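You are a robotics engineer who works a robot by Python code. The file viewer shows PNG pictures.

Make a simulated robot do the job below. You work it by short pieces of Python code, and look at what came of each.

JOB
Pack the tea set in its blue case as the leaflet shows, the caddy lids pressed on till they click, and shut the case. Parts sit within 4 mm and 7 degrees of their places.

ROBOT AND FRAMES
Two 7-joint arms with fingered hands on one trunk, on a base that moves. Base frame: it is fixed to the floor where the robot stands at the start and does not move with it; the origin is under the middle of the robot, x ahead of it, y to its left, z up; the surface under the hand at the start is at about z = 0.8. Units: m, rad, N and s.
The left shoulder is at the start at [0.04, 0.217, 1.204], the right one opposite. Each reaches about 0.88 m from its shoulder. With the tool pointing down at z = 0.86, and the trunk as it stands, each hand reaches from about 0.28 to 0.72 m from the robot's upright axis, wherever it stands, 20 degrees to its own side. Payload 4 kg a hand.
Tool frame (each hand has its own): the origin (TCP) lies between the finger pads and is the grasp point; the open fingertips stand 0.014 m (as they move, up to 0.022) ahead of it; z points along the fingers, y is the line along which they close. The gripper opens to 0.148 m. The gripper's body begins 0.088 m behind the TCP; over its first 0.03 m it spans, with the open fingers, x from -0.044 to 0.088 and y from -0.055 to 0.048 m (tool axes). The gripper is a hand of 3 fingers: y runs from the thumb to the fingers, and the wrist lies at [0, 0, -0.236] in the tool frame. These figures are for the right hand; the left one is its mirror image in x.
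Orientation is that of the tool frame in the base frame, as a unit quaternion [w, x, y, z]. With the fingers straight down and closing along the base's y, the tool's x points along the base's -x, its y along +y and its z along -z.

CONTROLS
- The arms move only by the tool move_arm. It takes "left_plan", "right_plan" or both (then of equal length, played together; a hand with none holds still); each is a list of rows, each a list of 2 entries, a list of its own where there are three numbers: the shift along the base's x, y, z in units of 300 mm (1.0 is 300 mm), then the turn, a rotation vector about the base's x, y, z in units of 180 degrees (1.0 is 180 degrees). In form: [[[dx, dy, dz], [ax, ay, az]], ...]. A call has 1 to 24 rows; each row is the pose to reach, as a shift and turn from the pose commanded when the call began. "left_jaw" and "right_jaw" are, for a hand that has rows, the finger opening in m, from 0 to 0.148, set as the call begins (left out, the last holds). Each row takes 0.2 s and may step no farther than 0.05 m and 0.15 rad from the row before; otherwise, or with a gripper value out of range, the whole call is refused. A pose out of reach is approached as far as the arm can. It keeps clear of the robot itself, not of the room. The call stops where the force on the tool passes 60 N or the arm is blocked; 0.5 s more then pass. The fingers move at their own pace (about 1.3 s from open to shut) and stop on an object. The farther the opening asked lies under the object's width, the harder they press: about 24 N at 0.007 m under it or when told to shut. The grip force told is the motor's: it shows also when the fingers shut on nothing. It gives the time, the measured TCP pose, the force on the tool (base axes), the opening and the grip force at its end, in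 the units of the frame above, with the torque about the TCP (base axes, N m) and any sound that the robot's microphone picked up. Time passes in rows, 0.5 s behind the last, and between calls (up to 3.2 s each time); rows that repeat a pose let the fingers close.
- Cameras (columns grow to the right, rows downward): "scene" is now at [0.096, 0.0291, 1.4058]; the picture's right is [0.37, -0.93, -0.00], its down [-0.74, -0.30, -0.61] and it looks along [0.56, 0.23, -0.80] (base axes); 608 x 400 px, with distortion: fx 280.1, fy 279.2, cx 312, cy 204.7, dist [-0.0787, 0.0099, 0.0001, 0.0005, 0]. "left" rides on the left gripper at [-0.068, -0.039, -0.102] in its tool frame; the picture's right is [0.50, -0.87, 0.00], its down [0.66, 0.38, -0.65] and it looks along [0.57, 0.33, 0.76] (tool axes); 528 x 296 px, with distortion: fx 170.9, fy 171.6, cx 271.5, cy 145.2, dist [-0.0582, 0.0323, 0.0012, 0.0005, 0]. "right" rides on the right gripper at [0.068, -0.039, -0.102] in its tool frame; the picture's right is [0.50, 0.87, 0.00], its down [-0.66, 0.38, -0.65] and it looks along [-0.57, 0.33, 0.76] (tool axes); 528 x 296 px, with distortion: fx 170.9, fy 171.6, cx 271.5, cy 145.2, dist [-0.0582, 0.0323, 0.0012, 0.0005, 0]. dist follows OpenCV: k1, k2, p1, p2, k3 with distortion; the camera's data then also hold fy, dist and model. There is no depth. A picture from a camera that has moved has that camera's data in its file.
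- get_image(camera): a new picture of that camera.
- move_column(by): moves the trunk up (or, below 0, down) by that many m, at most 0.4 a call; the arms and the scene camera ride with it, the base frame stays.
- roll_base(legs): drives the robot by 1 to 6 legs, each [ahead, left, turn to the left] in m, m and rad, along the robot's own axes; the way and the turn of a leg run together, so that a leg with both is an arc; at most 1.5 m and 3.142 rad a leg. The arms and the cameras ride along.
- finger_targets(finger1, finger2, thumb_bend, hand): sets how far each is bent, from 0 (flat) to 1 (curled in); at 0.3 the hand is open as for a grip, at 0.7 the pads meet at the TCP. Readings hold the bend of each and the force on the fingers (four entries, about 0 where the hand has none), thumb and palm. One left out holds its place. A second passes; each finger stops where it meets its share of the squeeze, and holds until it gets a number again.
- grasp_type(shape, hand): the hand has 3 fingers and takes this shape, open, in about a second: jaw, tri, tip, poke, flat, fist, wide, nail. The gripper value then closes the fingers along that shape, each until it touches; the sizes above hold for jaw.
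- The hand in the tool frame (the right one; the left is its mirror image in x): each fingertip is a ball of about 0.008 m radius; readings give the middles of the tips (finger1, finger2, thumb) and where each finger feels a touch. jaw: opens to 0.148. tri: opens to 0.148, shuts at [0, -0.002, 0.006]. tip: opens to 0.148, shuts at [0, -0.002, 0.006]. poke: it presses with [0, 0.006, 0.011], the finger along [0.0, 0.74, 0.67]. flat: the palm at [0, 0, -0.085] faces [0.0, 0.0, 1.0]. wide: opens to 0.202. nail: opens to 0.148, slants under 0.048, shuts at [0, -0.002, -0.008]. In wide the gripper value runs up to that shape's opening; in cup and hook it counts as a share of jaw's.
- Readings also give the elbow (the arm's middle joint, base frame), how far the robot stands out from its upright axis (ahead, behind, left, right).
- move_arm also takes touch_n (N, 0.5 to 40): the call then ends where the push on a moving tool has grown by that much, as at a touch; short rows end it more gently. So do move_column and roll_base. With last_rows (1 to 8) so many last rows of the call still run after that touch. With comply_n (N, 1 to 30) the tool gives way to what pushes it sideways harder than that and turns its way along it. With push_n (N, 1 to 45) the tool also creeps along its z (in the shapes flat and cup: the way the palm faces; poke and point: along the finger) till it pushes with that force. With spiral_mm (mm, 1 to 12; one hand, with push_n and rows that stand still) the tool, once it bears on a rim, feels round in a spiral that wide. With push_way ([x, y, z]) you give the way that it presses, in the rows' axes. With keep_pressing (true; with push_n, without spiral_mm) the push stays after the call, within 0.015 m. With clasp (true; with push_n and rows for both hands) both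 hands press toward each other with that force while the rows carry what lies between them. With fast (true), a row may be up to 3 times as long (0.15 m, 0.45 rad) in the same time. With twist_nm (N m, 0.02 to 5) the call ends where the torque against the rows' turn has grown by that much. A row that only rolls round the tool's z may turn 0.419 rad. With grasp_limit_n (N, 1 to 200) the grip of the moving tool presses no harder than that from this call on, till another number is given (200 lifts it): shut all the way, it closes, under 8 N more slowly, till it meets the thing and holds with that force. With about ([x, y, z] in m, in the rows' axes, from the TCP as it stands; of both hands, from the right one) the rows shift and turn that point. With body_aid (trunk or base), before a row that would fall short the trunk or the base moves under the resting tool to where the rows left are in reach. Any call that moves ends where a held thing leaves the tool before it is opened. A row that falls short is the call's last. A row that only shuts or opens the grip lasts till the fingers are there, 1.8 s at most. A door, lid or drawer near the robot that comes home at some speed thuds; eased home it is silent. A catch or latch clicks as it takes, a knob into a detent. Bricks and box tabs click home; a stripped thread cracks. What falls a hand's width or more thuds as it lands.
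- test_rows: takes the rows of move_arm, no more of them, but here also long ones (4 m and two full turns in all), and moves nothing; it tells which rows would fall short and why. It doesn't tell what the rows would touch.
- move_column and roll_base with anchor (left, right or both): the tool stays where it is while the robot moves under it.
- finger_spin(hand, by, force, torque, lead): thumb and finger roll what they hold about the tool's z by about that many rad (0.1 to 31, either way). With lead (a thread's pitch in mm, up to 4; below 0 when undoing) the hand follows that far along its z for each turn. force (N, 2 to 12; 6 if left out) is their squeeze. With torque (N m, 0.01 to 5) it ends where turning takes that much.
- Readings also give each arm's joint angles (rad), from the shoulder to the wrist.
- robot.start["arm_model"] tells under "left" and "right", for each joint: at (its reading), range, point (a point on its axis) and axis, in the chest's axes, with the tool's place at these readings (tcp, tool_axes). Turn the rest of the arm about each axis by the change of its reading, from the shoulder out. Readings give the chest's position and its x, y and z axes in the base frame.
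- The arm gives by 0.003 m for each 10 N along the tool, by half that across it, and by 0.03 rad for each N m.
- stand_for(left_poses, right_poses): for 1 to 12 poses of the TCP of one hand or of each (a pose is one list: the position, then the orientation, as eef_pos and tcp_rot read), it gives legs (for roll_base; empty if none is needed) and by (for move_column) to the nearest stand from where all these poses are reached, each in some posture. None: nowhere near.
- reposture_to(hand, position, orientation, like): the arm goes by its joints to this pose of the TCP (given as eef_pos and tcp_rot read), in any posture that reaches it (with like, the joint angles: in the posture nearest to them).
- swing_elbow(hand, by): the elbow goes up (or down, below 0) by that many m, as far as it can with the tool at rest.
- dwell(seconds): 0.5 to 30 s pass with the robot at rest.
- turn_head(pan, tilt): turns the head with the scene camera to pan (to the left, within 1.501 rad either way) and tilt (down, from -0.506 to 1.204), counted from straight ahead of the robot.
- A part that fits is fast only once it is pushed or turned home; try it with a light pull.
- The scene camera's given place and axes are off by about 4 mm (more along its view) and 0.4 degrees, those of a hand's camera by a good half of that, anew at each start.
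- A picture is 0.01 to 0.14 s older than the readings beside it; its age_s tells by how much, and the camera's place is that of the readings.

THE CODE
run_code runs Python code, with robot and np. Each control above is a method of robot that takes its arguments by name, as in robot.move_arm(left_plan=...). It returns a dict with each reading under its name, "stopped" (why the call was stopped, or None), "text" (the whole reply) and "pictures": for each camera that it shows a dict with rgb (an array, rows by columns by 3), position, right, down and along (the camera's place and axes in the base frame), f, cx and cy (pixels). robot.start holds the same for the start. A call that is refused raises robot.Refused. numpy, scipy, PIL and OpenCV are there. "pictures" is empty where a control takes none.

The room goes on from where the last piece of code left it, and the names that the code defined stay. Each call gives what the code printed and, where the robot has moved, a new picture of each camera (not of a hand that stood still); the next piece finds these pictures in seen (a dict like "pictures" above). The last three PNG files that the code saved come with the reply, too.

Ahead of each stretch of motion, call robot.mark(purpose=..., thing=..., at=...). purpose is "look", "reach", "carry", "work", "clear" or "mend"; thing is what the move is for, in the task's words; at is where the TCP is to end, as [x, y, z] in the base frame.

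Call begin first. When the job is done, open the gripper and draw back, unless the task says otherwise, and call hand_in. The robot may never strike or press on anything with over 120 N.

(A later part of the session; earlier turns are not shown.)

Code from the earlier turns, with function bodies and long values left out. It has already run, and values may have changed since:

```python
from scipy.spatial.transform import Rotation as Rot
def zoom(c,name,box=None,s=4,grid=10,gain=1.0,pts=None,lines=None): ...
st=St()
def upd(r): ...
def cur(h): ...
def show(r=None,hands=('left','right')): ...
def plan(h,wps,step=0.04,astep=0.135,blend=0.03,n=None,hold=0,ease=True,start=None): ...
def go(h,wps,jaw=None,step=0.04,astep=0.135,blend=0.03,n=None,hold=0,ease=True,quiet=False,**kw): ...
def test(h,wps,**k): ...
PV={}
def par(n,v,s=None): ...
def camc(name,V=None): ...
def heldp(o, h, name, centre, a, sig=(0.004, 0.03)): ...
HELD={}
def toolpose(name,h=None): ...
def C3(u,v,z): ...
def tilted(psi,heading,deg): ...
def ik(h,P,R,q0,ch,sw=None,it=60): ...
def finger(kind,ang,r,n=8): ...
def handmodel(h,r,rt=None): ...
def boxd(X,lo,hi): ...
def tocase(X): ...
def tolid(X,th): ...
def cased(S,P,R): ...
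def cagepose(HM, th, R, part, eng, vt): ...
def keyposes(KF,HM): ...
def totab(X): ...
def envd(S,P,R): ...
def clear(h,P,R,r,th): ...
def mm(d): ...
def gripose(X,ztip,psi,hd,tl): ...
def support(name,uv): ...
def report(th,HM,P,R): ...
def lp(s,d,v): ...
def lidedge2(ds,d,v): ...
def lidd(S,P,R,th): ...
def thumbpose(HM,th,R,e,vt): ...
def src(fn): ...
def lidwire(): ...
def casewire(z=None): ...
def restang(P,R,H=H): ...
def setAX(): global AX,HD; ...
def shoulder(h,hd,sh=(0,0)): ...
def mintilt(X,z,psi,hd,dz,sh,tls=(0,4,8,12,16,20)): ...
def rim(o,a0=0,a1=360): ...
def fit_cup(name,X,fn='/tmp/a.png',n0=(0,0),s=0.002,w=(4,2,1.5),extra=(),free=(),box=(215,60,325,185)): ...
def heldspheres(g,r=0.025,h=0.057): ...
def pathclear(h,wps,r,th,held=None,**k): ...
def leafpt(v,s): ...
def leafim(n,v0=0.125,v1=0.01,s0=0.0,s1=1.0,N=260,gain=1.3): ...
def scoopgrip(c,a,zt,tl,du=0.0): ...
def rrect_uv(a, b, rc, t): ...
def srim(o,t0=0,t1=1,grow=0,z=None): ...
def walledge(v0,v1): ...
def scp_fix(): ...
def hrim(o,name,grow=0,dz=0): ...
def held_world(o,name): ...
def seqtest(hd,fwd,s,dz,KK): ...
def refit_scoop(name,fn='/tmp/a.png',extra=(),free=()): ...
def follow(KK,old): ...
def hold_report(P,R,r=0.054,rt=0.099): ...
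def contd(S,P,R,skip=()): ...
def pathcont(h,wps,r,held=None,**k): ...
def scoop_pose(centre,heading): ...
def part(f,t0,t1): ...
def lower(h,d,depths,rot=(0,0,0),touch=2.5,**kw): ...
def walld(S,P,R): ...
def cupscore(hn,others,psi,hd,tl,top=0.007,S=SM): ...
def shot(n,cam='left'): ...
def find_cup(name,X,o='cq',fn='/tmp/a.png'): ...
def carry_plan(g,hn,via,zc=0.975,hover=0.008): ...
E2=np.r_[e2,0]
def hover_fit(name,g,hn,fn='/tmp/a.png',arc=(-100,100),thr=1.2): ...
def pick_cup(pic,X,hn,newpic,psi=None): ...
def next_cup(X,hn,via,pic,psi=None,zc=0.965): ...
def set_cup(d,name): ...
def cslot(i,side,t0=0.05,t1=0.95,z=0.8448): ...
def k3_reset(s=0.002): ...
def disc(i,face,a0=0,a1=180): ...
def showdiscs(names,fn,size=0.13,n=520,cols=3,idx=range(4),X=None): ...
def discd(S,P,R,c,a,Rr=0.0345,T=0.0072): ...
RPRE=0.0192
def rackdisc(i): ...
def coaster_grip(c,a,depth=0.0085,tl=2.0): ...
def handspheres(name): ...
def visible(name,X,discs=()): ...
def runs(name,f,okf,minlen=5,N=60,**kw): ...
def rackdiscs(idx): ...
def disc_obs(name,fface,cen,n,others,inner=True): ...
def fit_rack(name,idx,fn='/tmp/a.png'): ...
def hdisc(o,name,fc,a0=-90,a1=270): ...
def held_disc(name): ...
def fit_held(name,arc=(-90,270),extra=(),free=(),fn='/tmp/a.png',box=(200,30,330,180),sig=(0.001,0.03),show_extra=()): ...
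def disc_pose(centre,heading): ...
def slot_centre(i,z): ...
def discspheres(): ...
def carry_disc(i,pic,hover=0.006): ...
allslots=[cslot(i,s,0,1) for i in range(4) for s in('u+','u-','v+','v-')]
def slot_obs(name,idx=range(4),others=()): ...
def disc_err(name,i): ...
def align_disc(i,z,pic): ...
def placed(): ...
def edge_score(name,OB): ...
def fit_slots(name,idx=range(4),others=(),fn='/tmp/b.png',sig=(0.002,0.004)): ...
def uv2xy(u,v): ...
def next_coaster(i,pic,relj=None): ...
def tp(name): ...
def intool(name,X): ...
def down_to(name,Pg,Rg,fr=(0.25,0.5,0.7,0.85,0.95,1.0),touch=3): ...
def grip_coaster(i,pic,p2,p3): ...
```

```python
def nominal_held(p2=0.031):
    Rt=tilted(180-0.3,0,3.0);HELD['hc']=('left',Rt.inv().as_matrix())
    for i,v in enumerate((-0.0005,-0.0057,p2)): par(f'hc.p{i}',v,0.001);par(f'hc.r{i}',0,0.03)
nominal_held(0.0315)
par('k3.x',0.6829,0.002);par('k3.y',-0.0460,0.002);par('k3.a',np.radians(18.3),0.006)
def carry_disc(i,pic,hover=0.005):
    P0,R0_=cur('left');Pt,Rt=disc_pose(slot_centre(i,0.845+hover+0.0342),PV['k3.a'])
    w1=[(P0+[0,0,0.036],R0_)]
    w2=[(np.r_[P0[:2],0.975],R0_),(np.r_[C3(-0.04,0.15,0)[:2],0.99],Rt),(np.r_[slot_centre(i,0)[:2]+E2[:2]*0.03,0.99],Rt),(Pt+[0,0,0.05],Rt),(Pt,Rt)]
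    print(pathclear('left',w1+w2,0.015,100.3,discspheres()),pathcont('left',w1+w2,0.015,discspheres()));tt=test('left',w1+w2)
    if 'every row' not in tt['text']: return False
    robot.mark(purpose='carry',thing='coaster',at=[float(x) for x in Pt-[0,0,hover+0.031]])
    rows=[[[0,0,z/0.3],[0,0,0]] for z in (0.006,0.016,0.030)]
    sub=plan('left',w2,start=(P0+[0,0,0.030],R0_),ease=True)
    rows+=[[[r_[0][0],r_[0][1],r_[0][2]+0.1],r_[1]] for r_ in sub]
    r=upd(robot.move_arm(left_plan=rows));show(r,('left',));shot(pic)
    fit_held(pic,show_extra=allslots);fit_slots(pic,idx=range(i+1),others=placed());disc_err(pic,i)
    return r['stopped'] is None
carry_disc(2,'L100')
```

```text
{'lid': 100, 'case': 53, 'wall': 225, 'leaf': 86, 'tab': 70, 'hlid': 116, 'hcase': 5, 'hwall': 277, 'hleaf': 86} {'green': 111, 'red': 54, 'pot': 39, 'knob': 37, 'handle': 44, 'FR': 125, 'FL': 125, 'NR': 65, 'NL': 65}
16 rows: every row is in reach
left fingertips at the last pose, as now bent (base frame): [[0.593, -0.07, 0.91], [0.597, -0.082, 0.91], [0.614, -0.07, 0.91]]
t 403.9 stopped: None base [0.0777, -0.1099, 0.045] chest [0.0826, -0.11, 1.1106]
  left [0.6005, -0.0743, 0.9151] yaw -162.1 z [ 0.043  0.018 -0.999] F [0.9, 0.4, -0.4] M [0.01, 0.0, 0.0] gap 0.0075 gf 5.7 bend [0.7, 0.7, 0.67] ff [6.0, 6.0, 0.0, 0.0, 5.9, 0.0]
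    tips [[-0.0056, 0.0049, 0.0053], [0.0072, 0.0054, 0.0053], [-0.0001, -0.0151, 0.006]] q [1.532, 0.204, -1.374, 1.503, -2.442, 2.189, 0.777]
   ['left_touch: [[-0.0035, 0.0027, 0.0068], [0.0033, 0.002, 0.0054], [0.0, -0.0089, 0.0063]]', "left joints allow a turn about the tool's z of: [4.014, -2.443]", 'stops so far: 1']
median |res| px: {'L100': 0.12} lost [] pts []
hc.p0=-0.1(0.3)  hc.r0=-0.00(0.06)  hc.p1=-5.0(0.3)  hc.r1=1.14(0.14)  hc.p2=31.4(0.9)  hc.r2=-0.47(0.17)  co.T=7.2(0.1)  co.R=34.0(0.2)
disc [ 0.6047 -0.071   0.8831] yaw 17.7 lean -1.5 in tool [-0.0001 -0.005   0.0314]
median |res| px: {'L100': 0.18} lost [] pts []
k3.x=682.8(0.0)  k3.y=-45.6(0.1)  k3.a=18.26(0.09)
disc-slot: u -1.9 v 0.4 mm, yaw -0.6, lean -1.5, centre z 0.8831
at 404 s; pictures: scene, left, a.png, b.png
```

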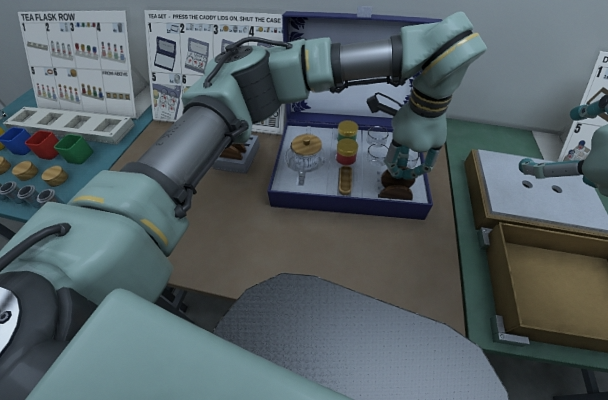

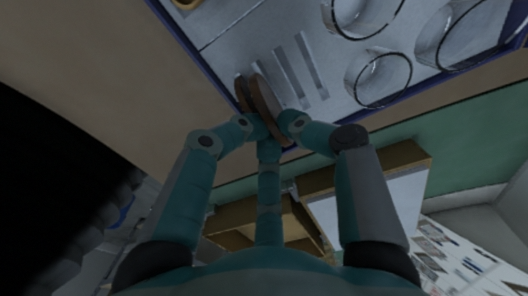

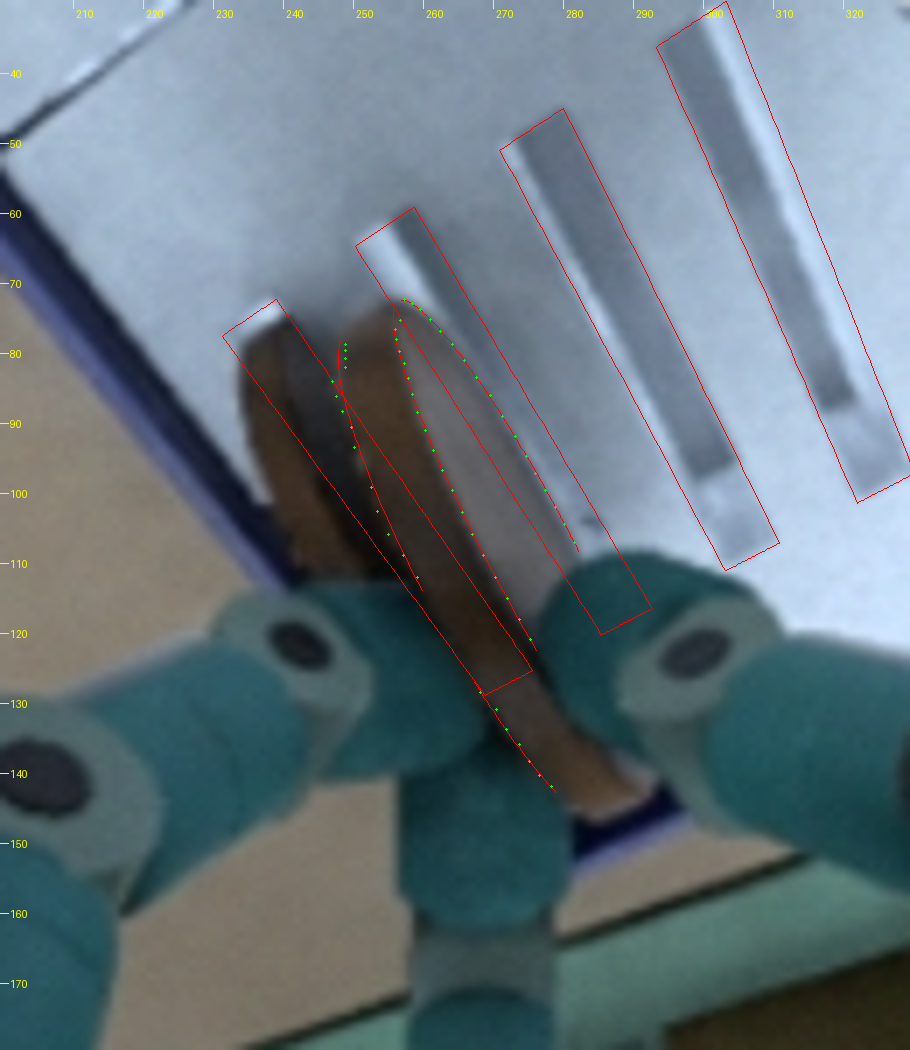

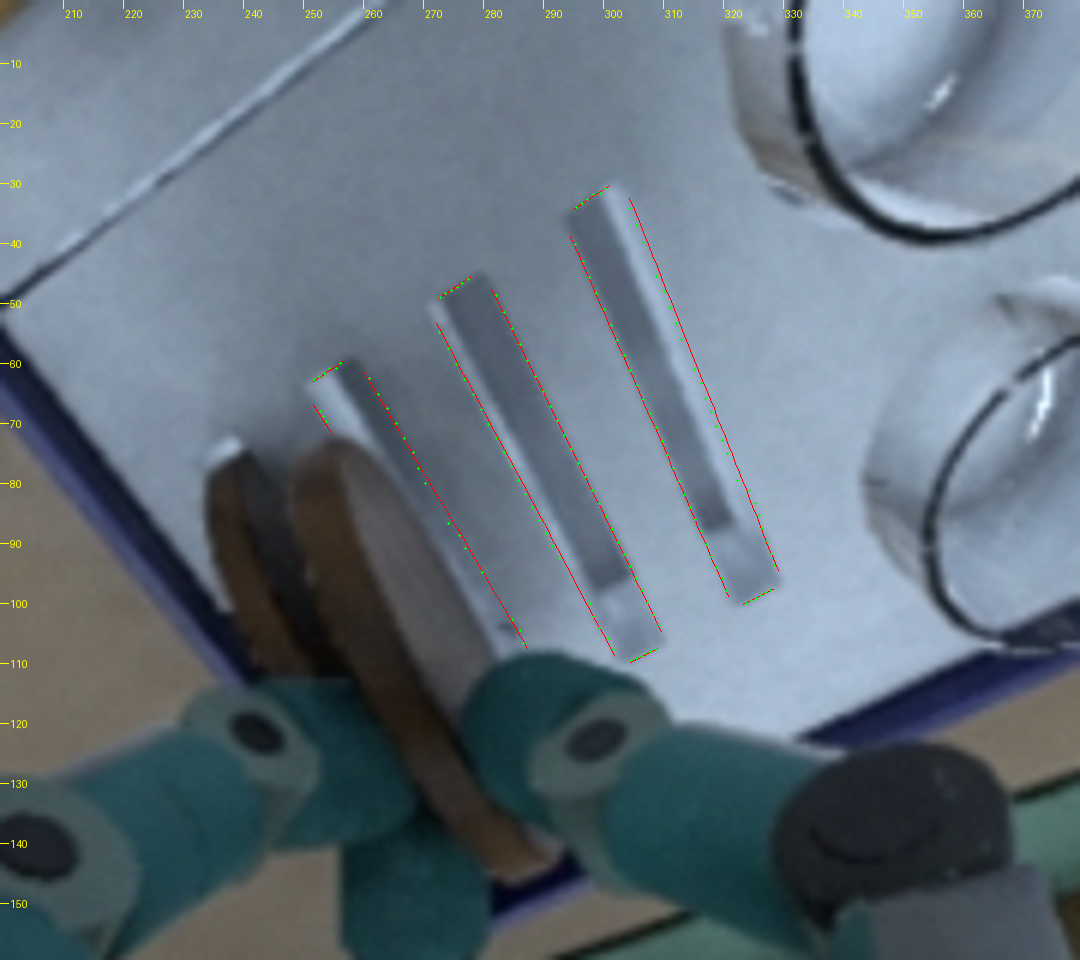

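```python
def seat_disc(pic,i,newpic,stop=0.8470):
    cen,n=held_disc(pic);d=cen-slot_centre(i,0);a=PV['k3.a'];eu=np.array([np.cos(a),np.sin(a),0]);ev=np.array([-eu[1],eu[0],0])
    lean=np.arcsin(n[2]);yw=np.arctan2(n[1],n[0])-a
    fix=np.clip(lean,-0.02,0.02)-lean      # only a lean beyond about 1 degree is taken out
    rv=-ev*fix+np.array([0,0,-yw]);P,R=tp(pic);Q=Rot.from_rotvec(rv);c2=P+Q.apply(cen-P);n2=Q.apply(n)
    aim=c2+0.020*n2[2]*eu     # the point 20 mm under the centre
    sh=(slot_centre(i,0)-aim)[:2];h=c2[2]-stop
    print('shift',np.round(sh,4),'lean after %.1f'%np.degrees(np.arcsin(n2[2])),'h %.4f'%h)
    r=lower('left',sh,(0.001,0.0035,0.009,0.016,0.023,h-0.007,h-0.003,h,h+0.002),rot=rv,touch=2.0)
    shot(newpic);fit_held(newpic,arc=(0,180),show_extra=allslots,sig=(0.0005,0.02));fit_slots(newpic,idx=range(i+1),others=placed());disc_err(newpic,i)
seat_disc('L100',2,'L101')
```

```text
shift [0.0022 0.0003] lean after -1.1 h 0.0361
t 406.5 stopped: stopped in row 9 (left hand): the force on the tool changed by as much as was asked; the commanded pose now lies on the row's line, as far along as the tool got base [0.0777, -0.1099, 0.045] chest [0.0817, -0.1094, 1.1168]
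  left [0.602, -0.0737, 0.8815] yaw -161.6 z [ 0.051  0.023 -0.998] F [1.1, 0.3, 1.2] M [-0.01, -0.02, 0.02] gap 0.0076 gf 6.0 bend [0.7, 0.7, 0.67] ff [7.1, 6.8, 0.1, 0.0, 6.7, 0.1]
    tips [[-0.0059, 0.0038, 0.0048], [0.0062, 0.0053, 0.005], [-0.0001, -0.0151, 0.006]] q [1.445, 0.201, -1.367, 1.504, -2.52, 2.162, 0.789]
   ['left_touch: [[-0.0021, 0.0023, 0.0046], [0.0047, 0.0013, 0.0058], [0.0008, -0.0098, 0.0058]]', "left joints allow a turn about the tool's z of: [4.014, -2.443]", 'stops so far: 1', "stopped in row 9 (left hand): the force on the tool changed by as much as was asked; the commanded pose now lies on the row's line, as far along as the tool got"]
median |res| px: {'L101': 0.14} lost [] pts []
hc.p0=-0.3(0.3)  hc.r0=0.00(0.06)  hc.p1=-5.2(0.3)  hc.r1=0.75(0.40)  hc.p2=31.6(0.4)  hc.r2=-0.25(0.34)  co.T=7.2(0.1)  co.R=34.0(0.2)
disc [ 0.608  -0.0703  0.8482] yaw 18.4 lean -0.7 in tool [-0.0003 -0.0052  0.0316]
median |res| px: {'L101': 0.15} lost [] pts []
k3.x=683.2(0.0)  k3.y=-45.4(0.1)  k3.a=18.08(0.08)
disc-slot: u 0.9 v -0.4 mm, yaw 0.3, lean -0.7, centre z 0.8482
at 406 s; pictures: scene, left, a.png, b.png
```

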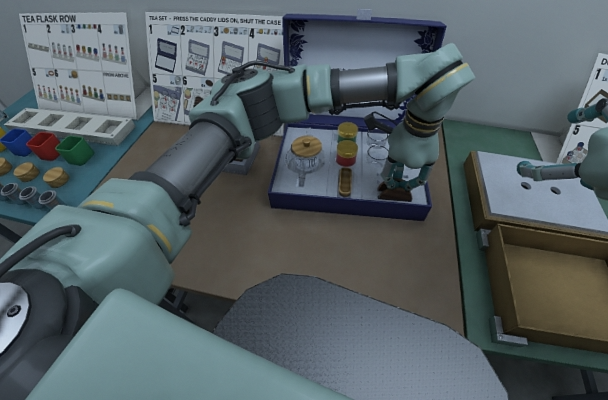

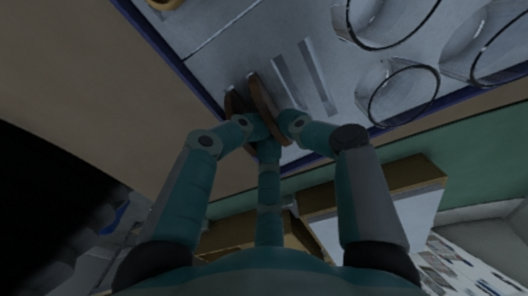

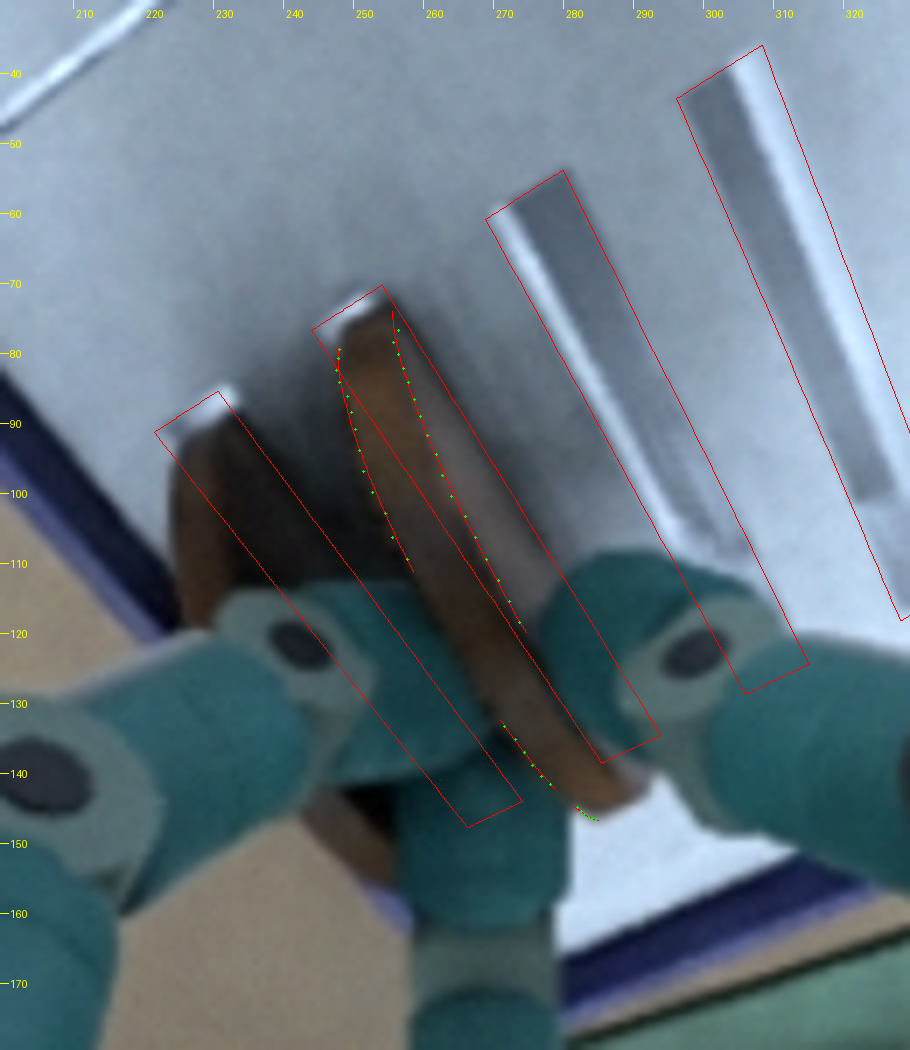

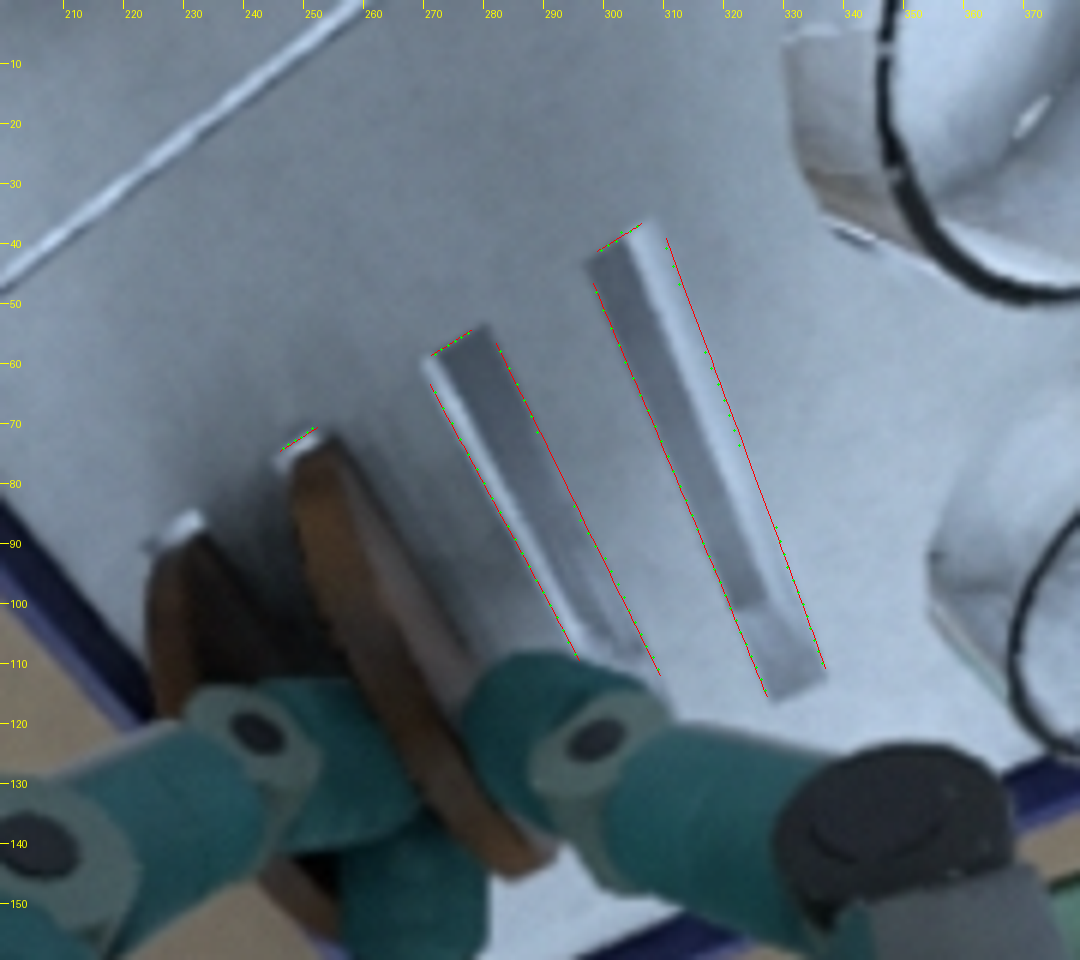

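```python
PLACED=[3,2]
next_coaster(1,'L102',relj=0.0168)
zoom(camc('L102u'),'/tmp/b.png',(170,0,350,170),5,10,1.6)
```

```text
t 407.9 stopped: None base [0.0777, -0.1099, 0.045] chest [0.0821, -0.1093, 1.1168]
  left [0.6023, -0.0737, 0.8814] yaw -161.6 z [ 0.051  0.023 -0.998] F [1.9, 0.0, 1.2] M [-0.01, 0.01, -0.03] gap 0.0134 gf 0.1 bend [0.68, 0.67, 0.66] ff [1.8, 0.6, 0.0, 0.1, 0.2, 0.1]
    tips [[-0.0099, 0.0055, 0.0052], [0.0107, 0.0063, 0.0053], [0.0004, -0.0167, 0.0062]] q [1.445, 0.201, -1.367, 1.504, -2.52, 2.162, 0.789]
   ['left_mean force: [1.35, 0.46, 1.1]', 'left_touch: [[-0.0148, 0.0154, 0.0016], [0.0145, 0.015, 0.0036], -]', 'right_mean force: [0.12, -0.01, -0.17]', "left joints allow a turn about the tool's z of: [4.014, -2.443]", 'stops so far: 1']
{'green': 116, 'red': 64, 'pot': 55, 'knob': 41, 'handle': 61, 'FR': 106, 'FL': 107, 'NR': 52, 'NL': 53}
14 rows: every row is in reach
left fingertips at the last pose, as now bent (base frame): [[0.563, 0.341, 0.895], [0.566, 0.321, 0.895], [0.587, 0.337, 0.892]]
t 413.3 stopped: None base [0.0777, -0.1099, 0.045] chest [0.0809, -0.1075, 1.1178]
  left [0.5712, 0.333, 0.8988] yaw -167.1 z [-0.032 -0.015 -0.999] F [-0.8, 0.1, 0.3] M [0.0, 0.01, 0.02] gap 0.0231 gf 0.0 bend [0.64, 0.64, 0.64] ff [0.1, 0.1, 0.0, 0.0, 0.1, 0.0]
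    tips [[-0.0163, 0.0101, 0.0059], [0.0167, 0.0091, 0.0055], [0.0005, -0.0191, 0.0062]] q [1.548, 1.028, -1.47, 1.477, -2.255, 2.053, -0.063]
   ["left joints allow a turn about the tool's z of: [2.967, -3.316]", 'stops so far: 1']
median |res| px: {'L102': 0.38} lost [] pts []
rk.x=585.3(0.1)  rk.y=338.6(0.1)  rk.a=12.26(0.09)  co.u0=-37.9(0.1)  co.v0=-1.9(0.1)  co.u1=-12.2(0.1)  co.v1=-1.3(0.2)
disc in tool [array([-0.0016, -0.0048,  0.057 ]), array([-0.0012,  0.0209,  0.0579])]
at 413 s; pictures: scene, left, a.png, b.png
```

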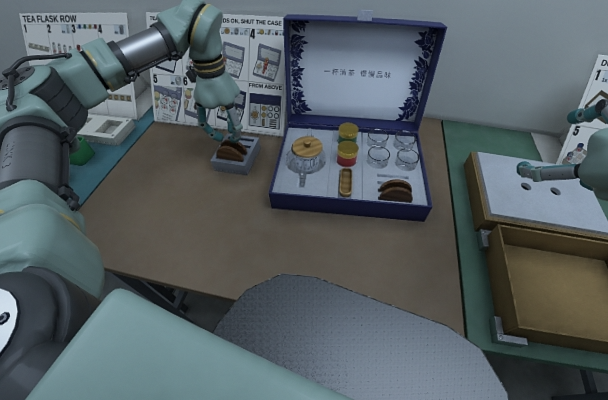

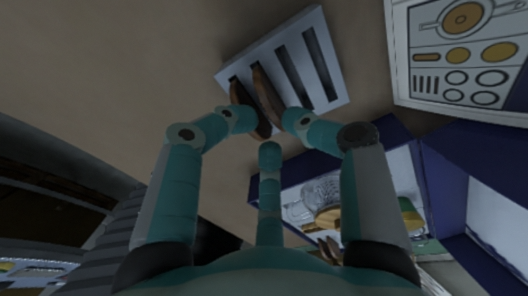

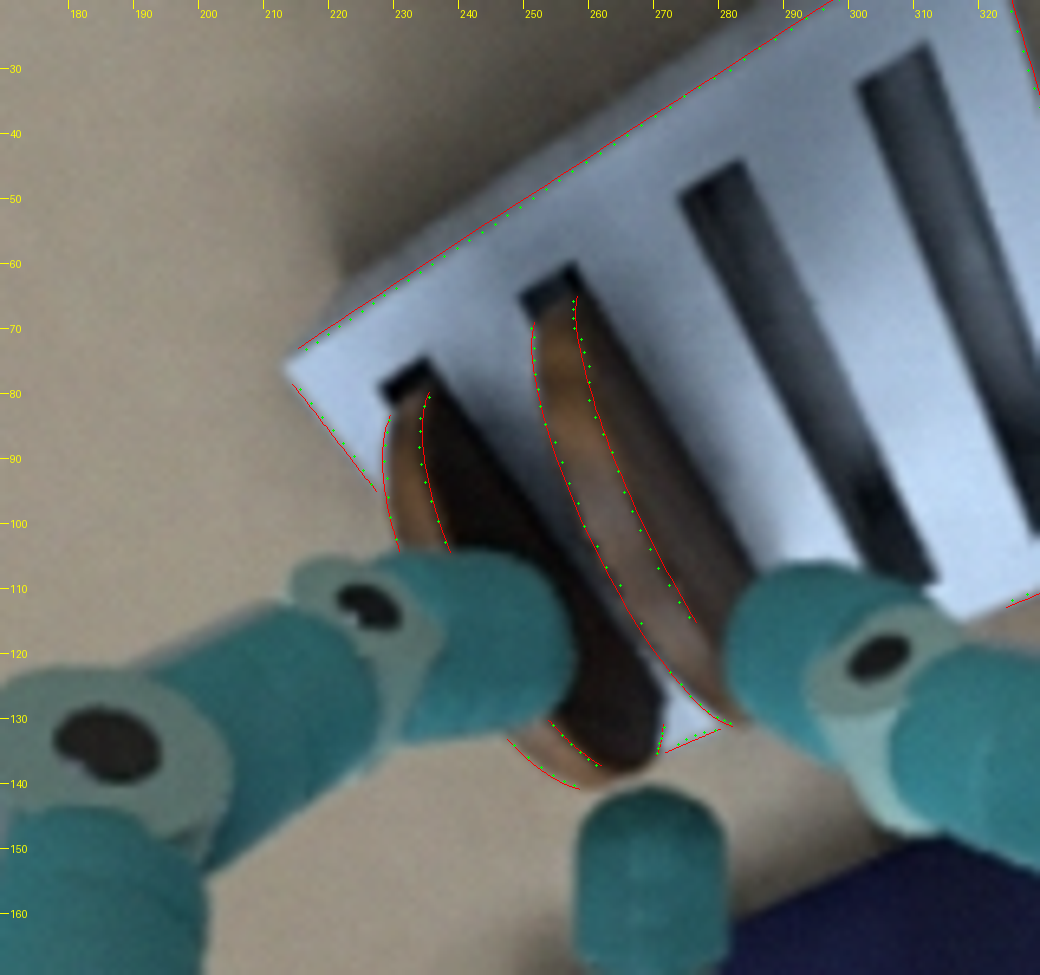

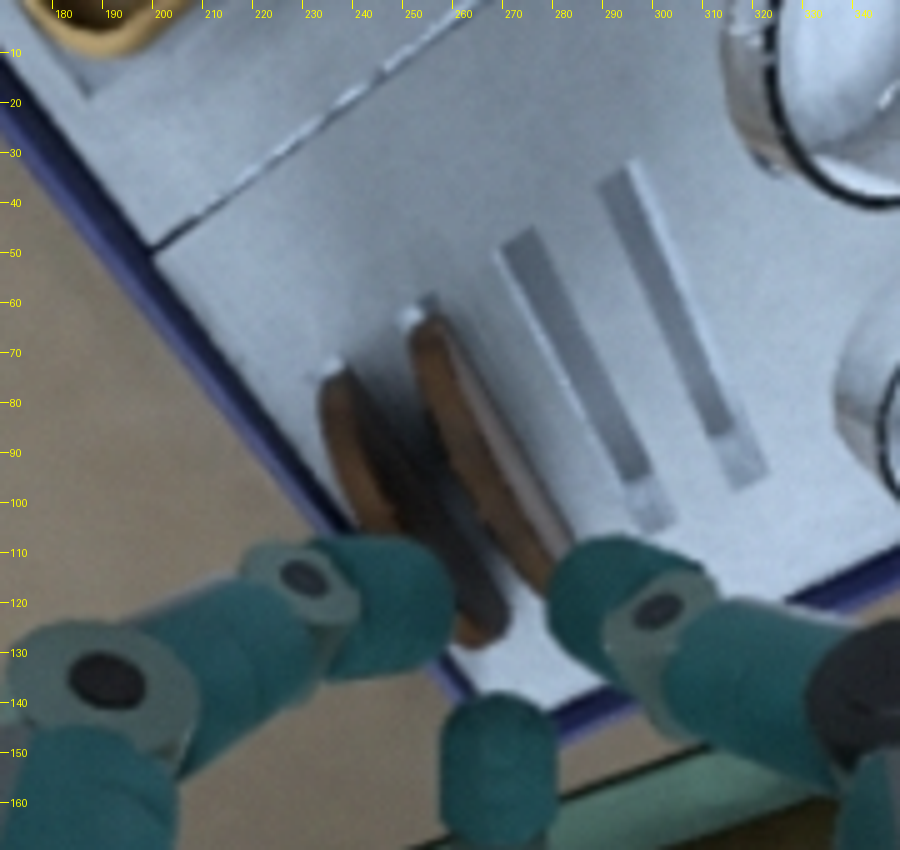

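```python
if grip_coaster(1,'L102','L103','L104'):
    if st.r['left_finger_gap']>0.004 and st.r['left_finger forces'][4]>2:
        Rt_=tilted(180-0.1,0,3.5);HELD['hc']=('left',Rt_.inv().as_matrix())
        for i_,v_ in enumerate((-0.0003,-0.0052,0.0313)): par(f'hc.p{i_}',v_,0.001);par(f'hc.r{i_}',0,0.03)
        carry_disc(1,'L105')
```

```text
d [ 0.0009 -0.0003 -0.0239] None [-0.5, 1.0, 0.0] [0.1, 0.0, 0.1, 0.0, 0.0, 0.0]
median |res| px: {'L103': 0.16} lost [] pts []
rk.x=586.5(0.1)  rk.y=337.9(0.1)  rk.a=12.59(0.08)  co.u0=-38.4(0.1)  co.v0=-1.8(0.1)  co.u1=-12.3(0.1)  co.v1=-1.3(0.1)
top in tool [-0.0002 -0.0038 -0.002 ]
t 416.2 stopped: None base [0.0777, -0.1099, 0.045] chest [0.0809, -0.1075, 1.1178]
  left [0.5711, 0.3321, 0.8749] yaw -167.6 z [-0.034 -0.011 -0.999] F [0.3, -0.8, -0.1] M [0.0, -0.01, 0.02] gap 0.0087 gf 6.9 bend [0.7, 0.7, 0.67] ff [4.1, 4.5, 0.1, 0.1, 5.7, 0.0]
    tips [[-0.0066, 0.0059, 0.0051], [0.0062, 0.0046, 0.0043], [0.0002, -0.015, 0.0061]] q [1.494, 1.023, -1.464, 1.48, -2.257, 2.0, -0.037]
   ['left_mean force: [-0.04, -0.09, -0.12]', 'left_touch: [[-0.0051, 0.0009, 0.0051], [0.0039, 0.0011, 0.0051], [-0.0004, -0.0086, 0.0061]]', 'right_mean force: [-0.08, -0.1, -0.07]', "left joints allow a turn about the tool's z of: [2.967, -3.316]", 'stops so far: 1']
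median |res| px: {'L104': 0.26} lost [] pts []
hc.p0=-0.3(0.5)  hc.r0=0.00(0.06)  hc.p1=-5.2(0.5)  hc.r1=2.19(0.61)  hc.p2=32.0(0.8)  hc.r2=-0.20(0.39)  co.T=6.5(0.1)  co.R=34.2(0.2)
disc [0.5748 0.3342 0.8419] yaw 12.4 lean -2.2 in tool [-0.0003 -0.0052  0.032 ]
{'lid': 115, 'case': 56, 'wall': 251, 'leaf': 109, 'tab': 69, 'hlid': 138, 'hcase': 5, 'hwall': 304, 'hleaf': 114} {'green': 100, 'red': 46, 'pot': 39, 'knob': 35, 'handle': 45, 'FR': 107, 'FL': 107, 'NR': 42, 'NL': 41}
15 rows: every row is in reach
left fingertips at the last pose, as now bent (base frame): [[0.615, -0.06, 0.91], [0.62, -0.072, 0.91], [0.637, -0.06, 0.911]]
t 421.3 stopped: None base [0.0777, -0.1099, 0.045] chest [0.0815, -0.1088, 1.1182]
  left [0.6214, -0.0634, 0.9153] yaw -161.8 z [ 0.059  0.024 -0.998] F [0.1, 0.7, -0.1] M [-0.02, -0.03, 0.01] gap 0.0091 gf 5.9 bend [0.7, 0.71, 0.66] ff [5.4, 5.7, 0.1, 0.0, 6.3, 0.1]
    tips [[-0.0066, 0.0048, 0.0046], [0.0062, 0.0046, 0.0043], [0.0002, -0.015, 0.0061]] q [1.522, 0.202, -1.372, 1.431, -2.477, 2.175, 0.71]
   ['left_touch: [[-0.0039, 0.0011, 0.0056], [0.0028, 0.001, 0.0051], [-0.0001, -0.0098, 0.0057]]', "left joints allow a turn about the tool's z of: [3.84, -2.443]", 'stops so far: 1']
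median |res| px: {'L105': 0.16} lost [] pts []
hc.p0=0.7(0.3)  hc.r0=-0.00(0.06)  hc.p1=-4.6(0.3)  hc.r1=1.02(0.14)  hc.p2=30.9(0.9)  hc.r2=0.24(0.18)  co.T=7.4(0.1)  co.R=34.0(0.2)
disc [ 0.6284 -0.0618  0.884 ] yaw 18.5 lean -0.7 in tool [ 0.0007 -0.0046  0.0309]
median |res| px: {'L105': 0.11} lost [] pts []
k3.x=683.5(0.1)  k3.y=-45.9(0.1)  k3.a=18.08(0.12)
disc-slot: u -0.1 v 2.0 mm, yaw 0.5, lean -0.7, centre z 0.8840
at 421 s; pictures: scene, left, a.png, b.png
```

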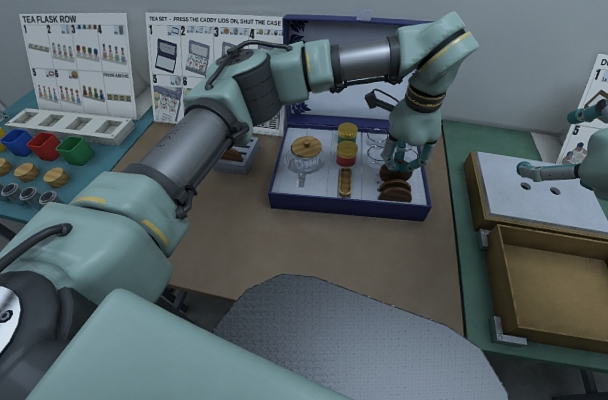

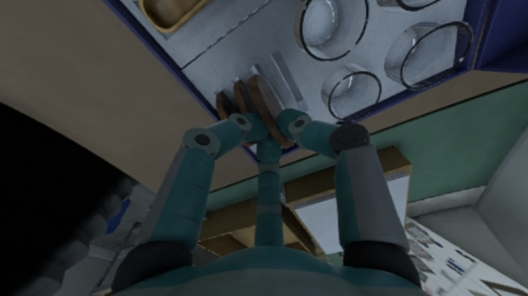

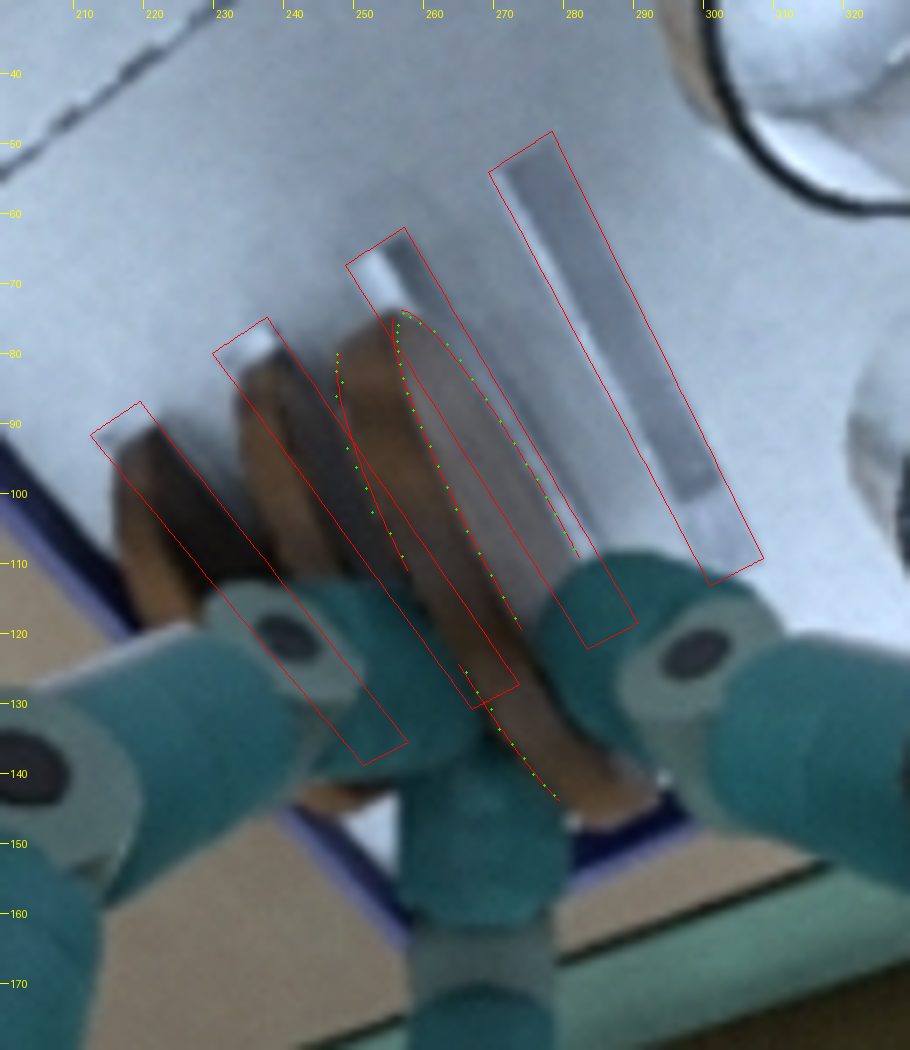

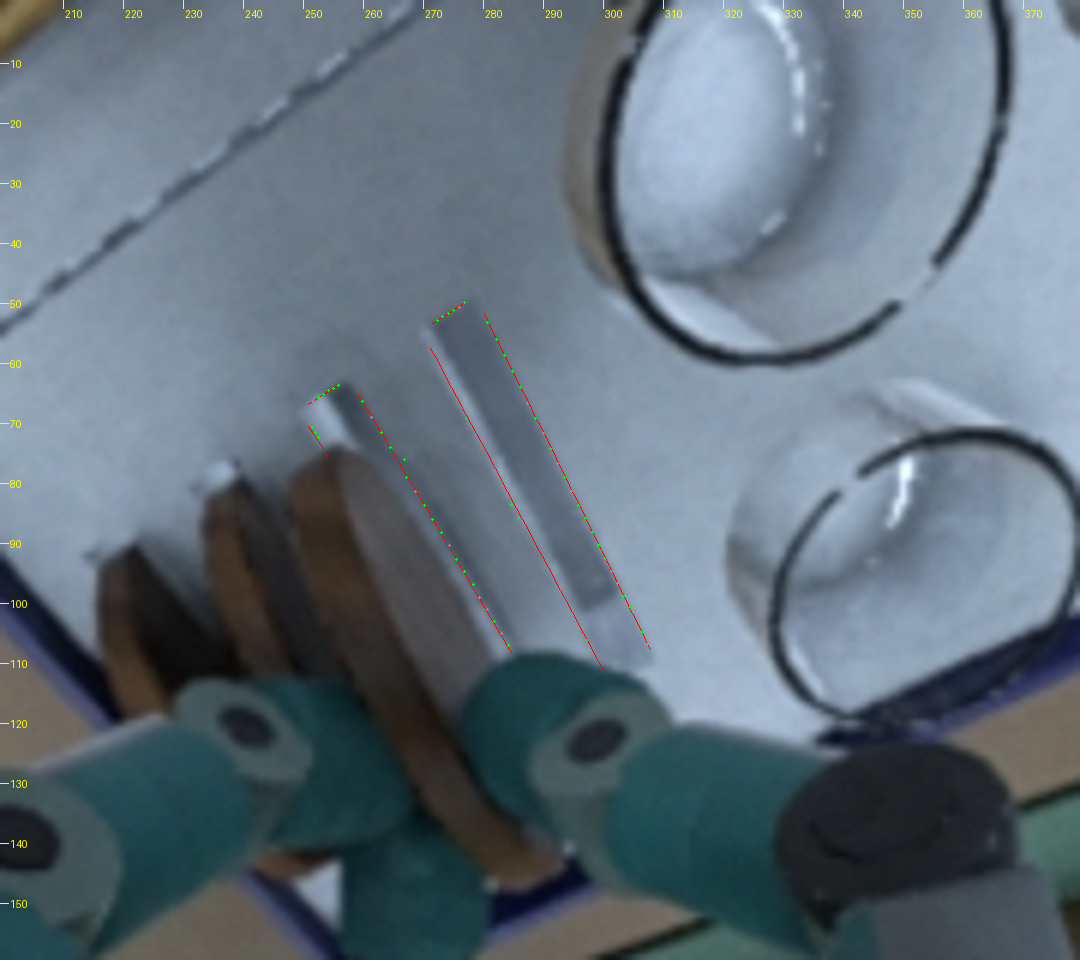

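```python
seat_disc('L105',1,'L106')
```

```text
shift [ 0.0009 -0.0017] lean after -0.7 h 0.0370
t 424.0 stopped: stopped in row 9 (left hand): the force on the tool changed by as much as was asked; the commanded pose now lies on the row's line, as far along as the tool got base [0.0777, -0.1099, 0.045] chest [0.0823, -0.11, 1.1121]
  left [0.6233, -0.0668, 0.8804] yaw -162.4 z [ 0.058  0.025 -0.998] F [0.9, 0.6, 0.0] M [0.06, -0.01, 0.03] gap 0.0092 gf 6.0 bend [0.7, 0.71, 0.66] ff [5.8, 7.4, 0.0, 0.1, 6.9, 0.1]
    tips [[-0.0066, 0.0048, 0.0046], [0.006, 0.0039, 0.0046], [0.0002, -0.015, 0.0061]] q [1.485, 0.201, -1.412, 1.424, -2.456, 2.094, 0.747]
   ['left_touch: [[-0.0041, 0.0006, 0.0058], [0.0048, 0.0031, 0.0039], [0.0001, -0.0102, 0.0065]]', "left joints allow a turn about the tool's z of: [4.014, -2.443]", 'stops so far: 1', "stopped in row 9 (left hand): the force on the tool changed by as much as was asked; the commanded pose now lies on the row's line, as far along as the tool got"]
median |res| px: {'L106': 0.15} lost [] pts []
hc.p0=0.5(0.3)  hc.r0=0.00(0.06)  hc.p1=-4.5(0.3)  hc.r1=1.34(0.39)  hc.p2=30.9(0.4)  hc.r2=0.60(0.28)  co.T=7.3(0.1)  co.R=34.1(0.2)
disc [ 0.6293 -0.0635  0.8486] yaw 18.3 lean -1.3 in tool [ 0.0005 -0.0045  0.0309]
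median |res| px: {'L106': 0.18} lost [] pts []
k3.x=682.7(0.0)  k3.y=-45.8(0.1)  k3.a=18.00(0.13)
disc-slot: u 0.9 v -0.3 mm, yaw 0.3, lean -1.3, centre z 0.8486
at 424 s; pictures: scene, left, a.png, b.png
```

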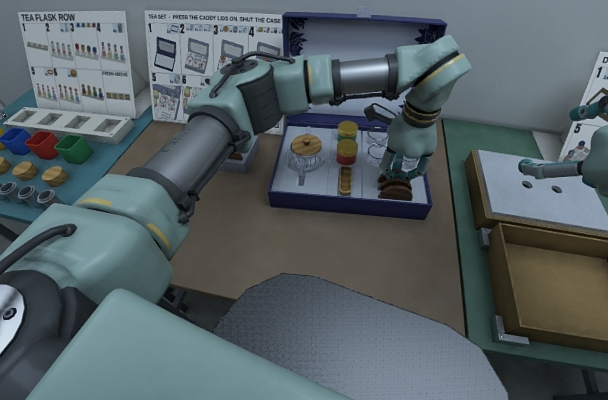

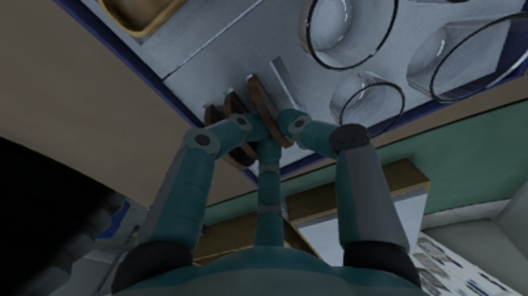

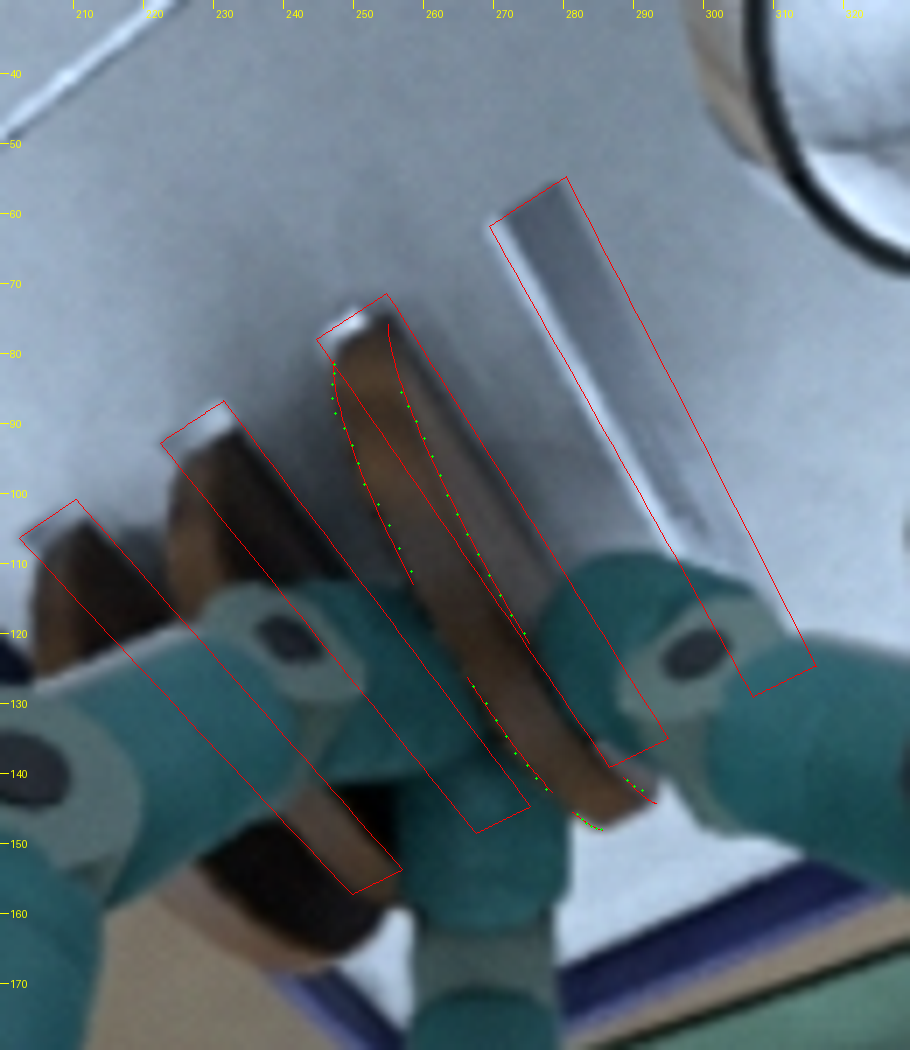

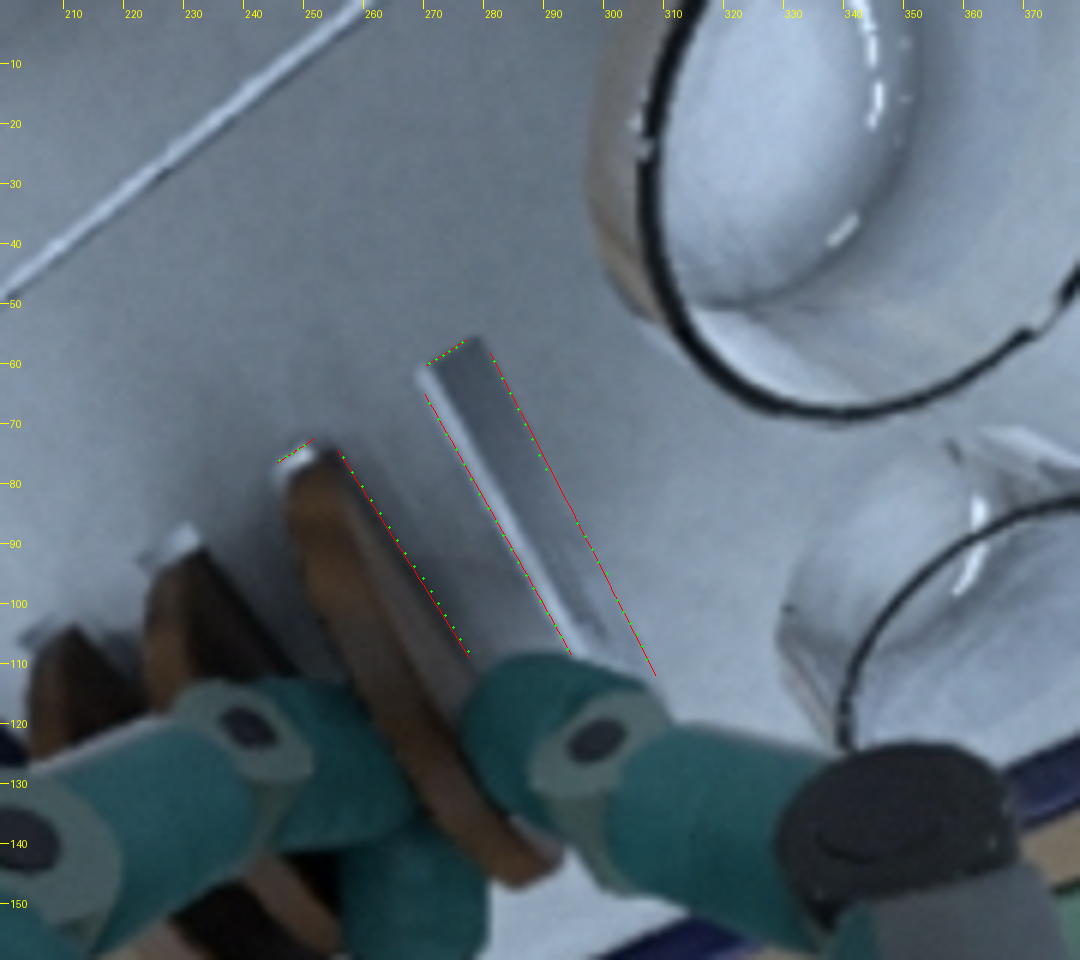

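```python
PLACED=[3,2,1]
next_coaster(0,'L107',relj=0.0168)
zoom(camc('L107u'),'/tmp/b.png',(170,0,350,170),5,10,1.6)
```

```text
t 425.5 stopped: None base [0.0777, -0.1098, 0.045] chest [0.0822, -0.1098, 1.1121]
  left [0.6236, -0.0669, 0.8804] yaw -162.4 z [ 0.058  0.025 -0.998] F [2.9, 0.7, 1.2] M [-0.02, 0.01, 0.03] gap 0.0156 gf 0.1 bend [0.69, 0.69, 0.65] ff [0.4, 2.5, 0.0, 0.1, 0.4, 0.1]
    tips [[-0.0099, 0.0064, 0.0041], [0.0096, 0.0046, 0.004], [-0.0003, -0.0173, 0.0062]] q [1.485, 0.199, -1.412, 1.422, -2.456, 2.093, 0.747]
   ['left_mean force: [1.38, 0.77, 0.73]', 'left_touch: [[-0.0141, 0.0136, 0.0015], [0.0146, 0.0143, 0.0022], [-0.0003, -0.0103, 0.0049]]', 'right_mean force: [0.0, -0.07, -0.1]', "left joints allow a turn about the tool's z of: [4.014, -2.443]", 'stops so far: 1']
{'green': 114, 'red': 61, 'pot': 55, 'knob': 41, 'handle': 61, 'FR': 88, 'FL': 89, 'NR': 34, 'NL': 35}
14 rows: every row is in reach
left fingertips at the last pose, as now bent (base frame): [[0.538, 0.336, 0.896], [0.543, 0.318, 0.896], [0.562, 0.331, 0.893]]
t 430.3 stopped: None base [0.0777, -0.1099, 0.045] chest [0.0813, -0.1077, 1.1167]
  left [0.5466, 0.3293, 0.8995] yaw -167.4 z [-0.035 -0.005 -0.999] F [0.5, 0.4, 0.0] M [0.0, 0.0, -0.02] gap 0.0227 gf 0.1 bend [0.64, 0.64, 0.64] ff [0.0, 0.0, 0.0, 0.1, 0.0, 0.0]
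    tips [[-0.0173, 0.0089, 0.0062], [0.0158, 0.0092, 0.0048], [-0.0001, -0.0191, 0.0061]] q [1.573, 1.08, -1.508, 1.599, -2.234, 2.04, 0.007]
   ["left joints allow a turn about the tool's z of: [3.142, -3.316]", 'stops so far: 1']
median |res| px: {'L107': 0.21} lost [] pts []
rk.x=586.2(0.1)  rk.y=337.1(0.1)  rk.a=12.66(0.10)  co.u0=-38.7(0.1)  co.v0=-2.1(0.2)
disc in tool [array([ 0.0033, -0.0037,  0.0577])]
at 430 s; pictures: scene, left, a.png, b.png
```

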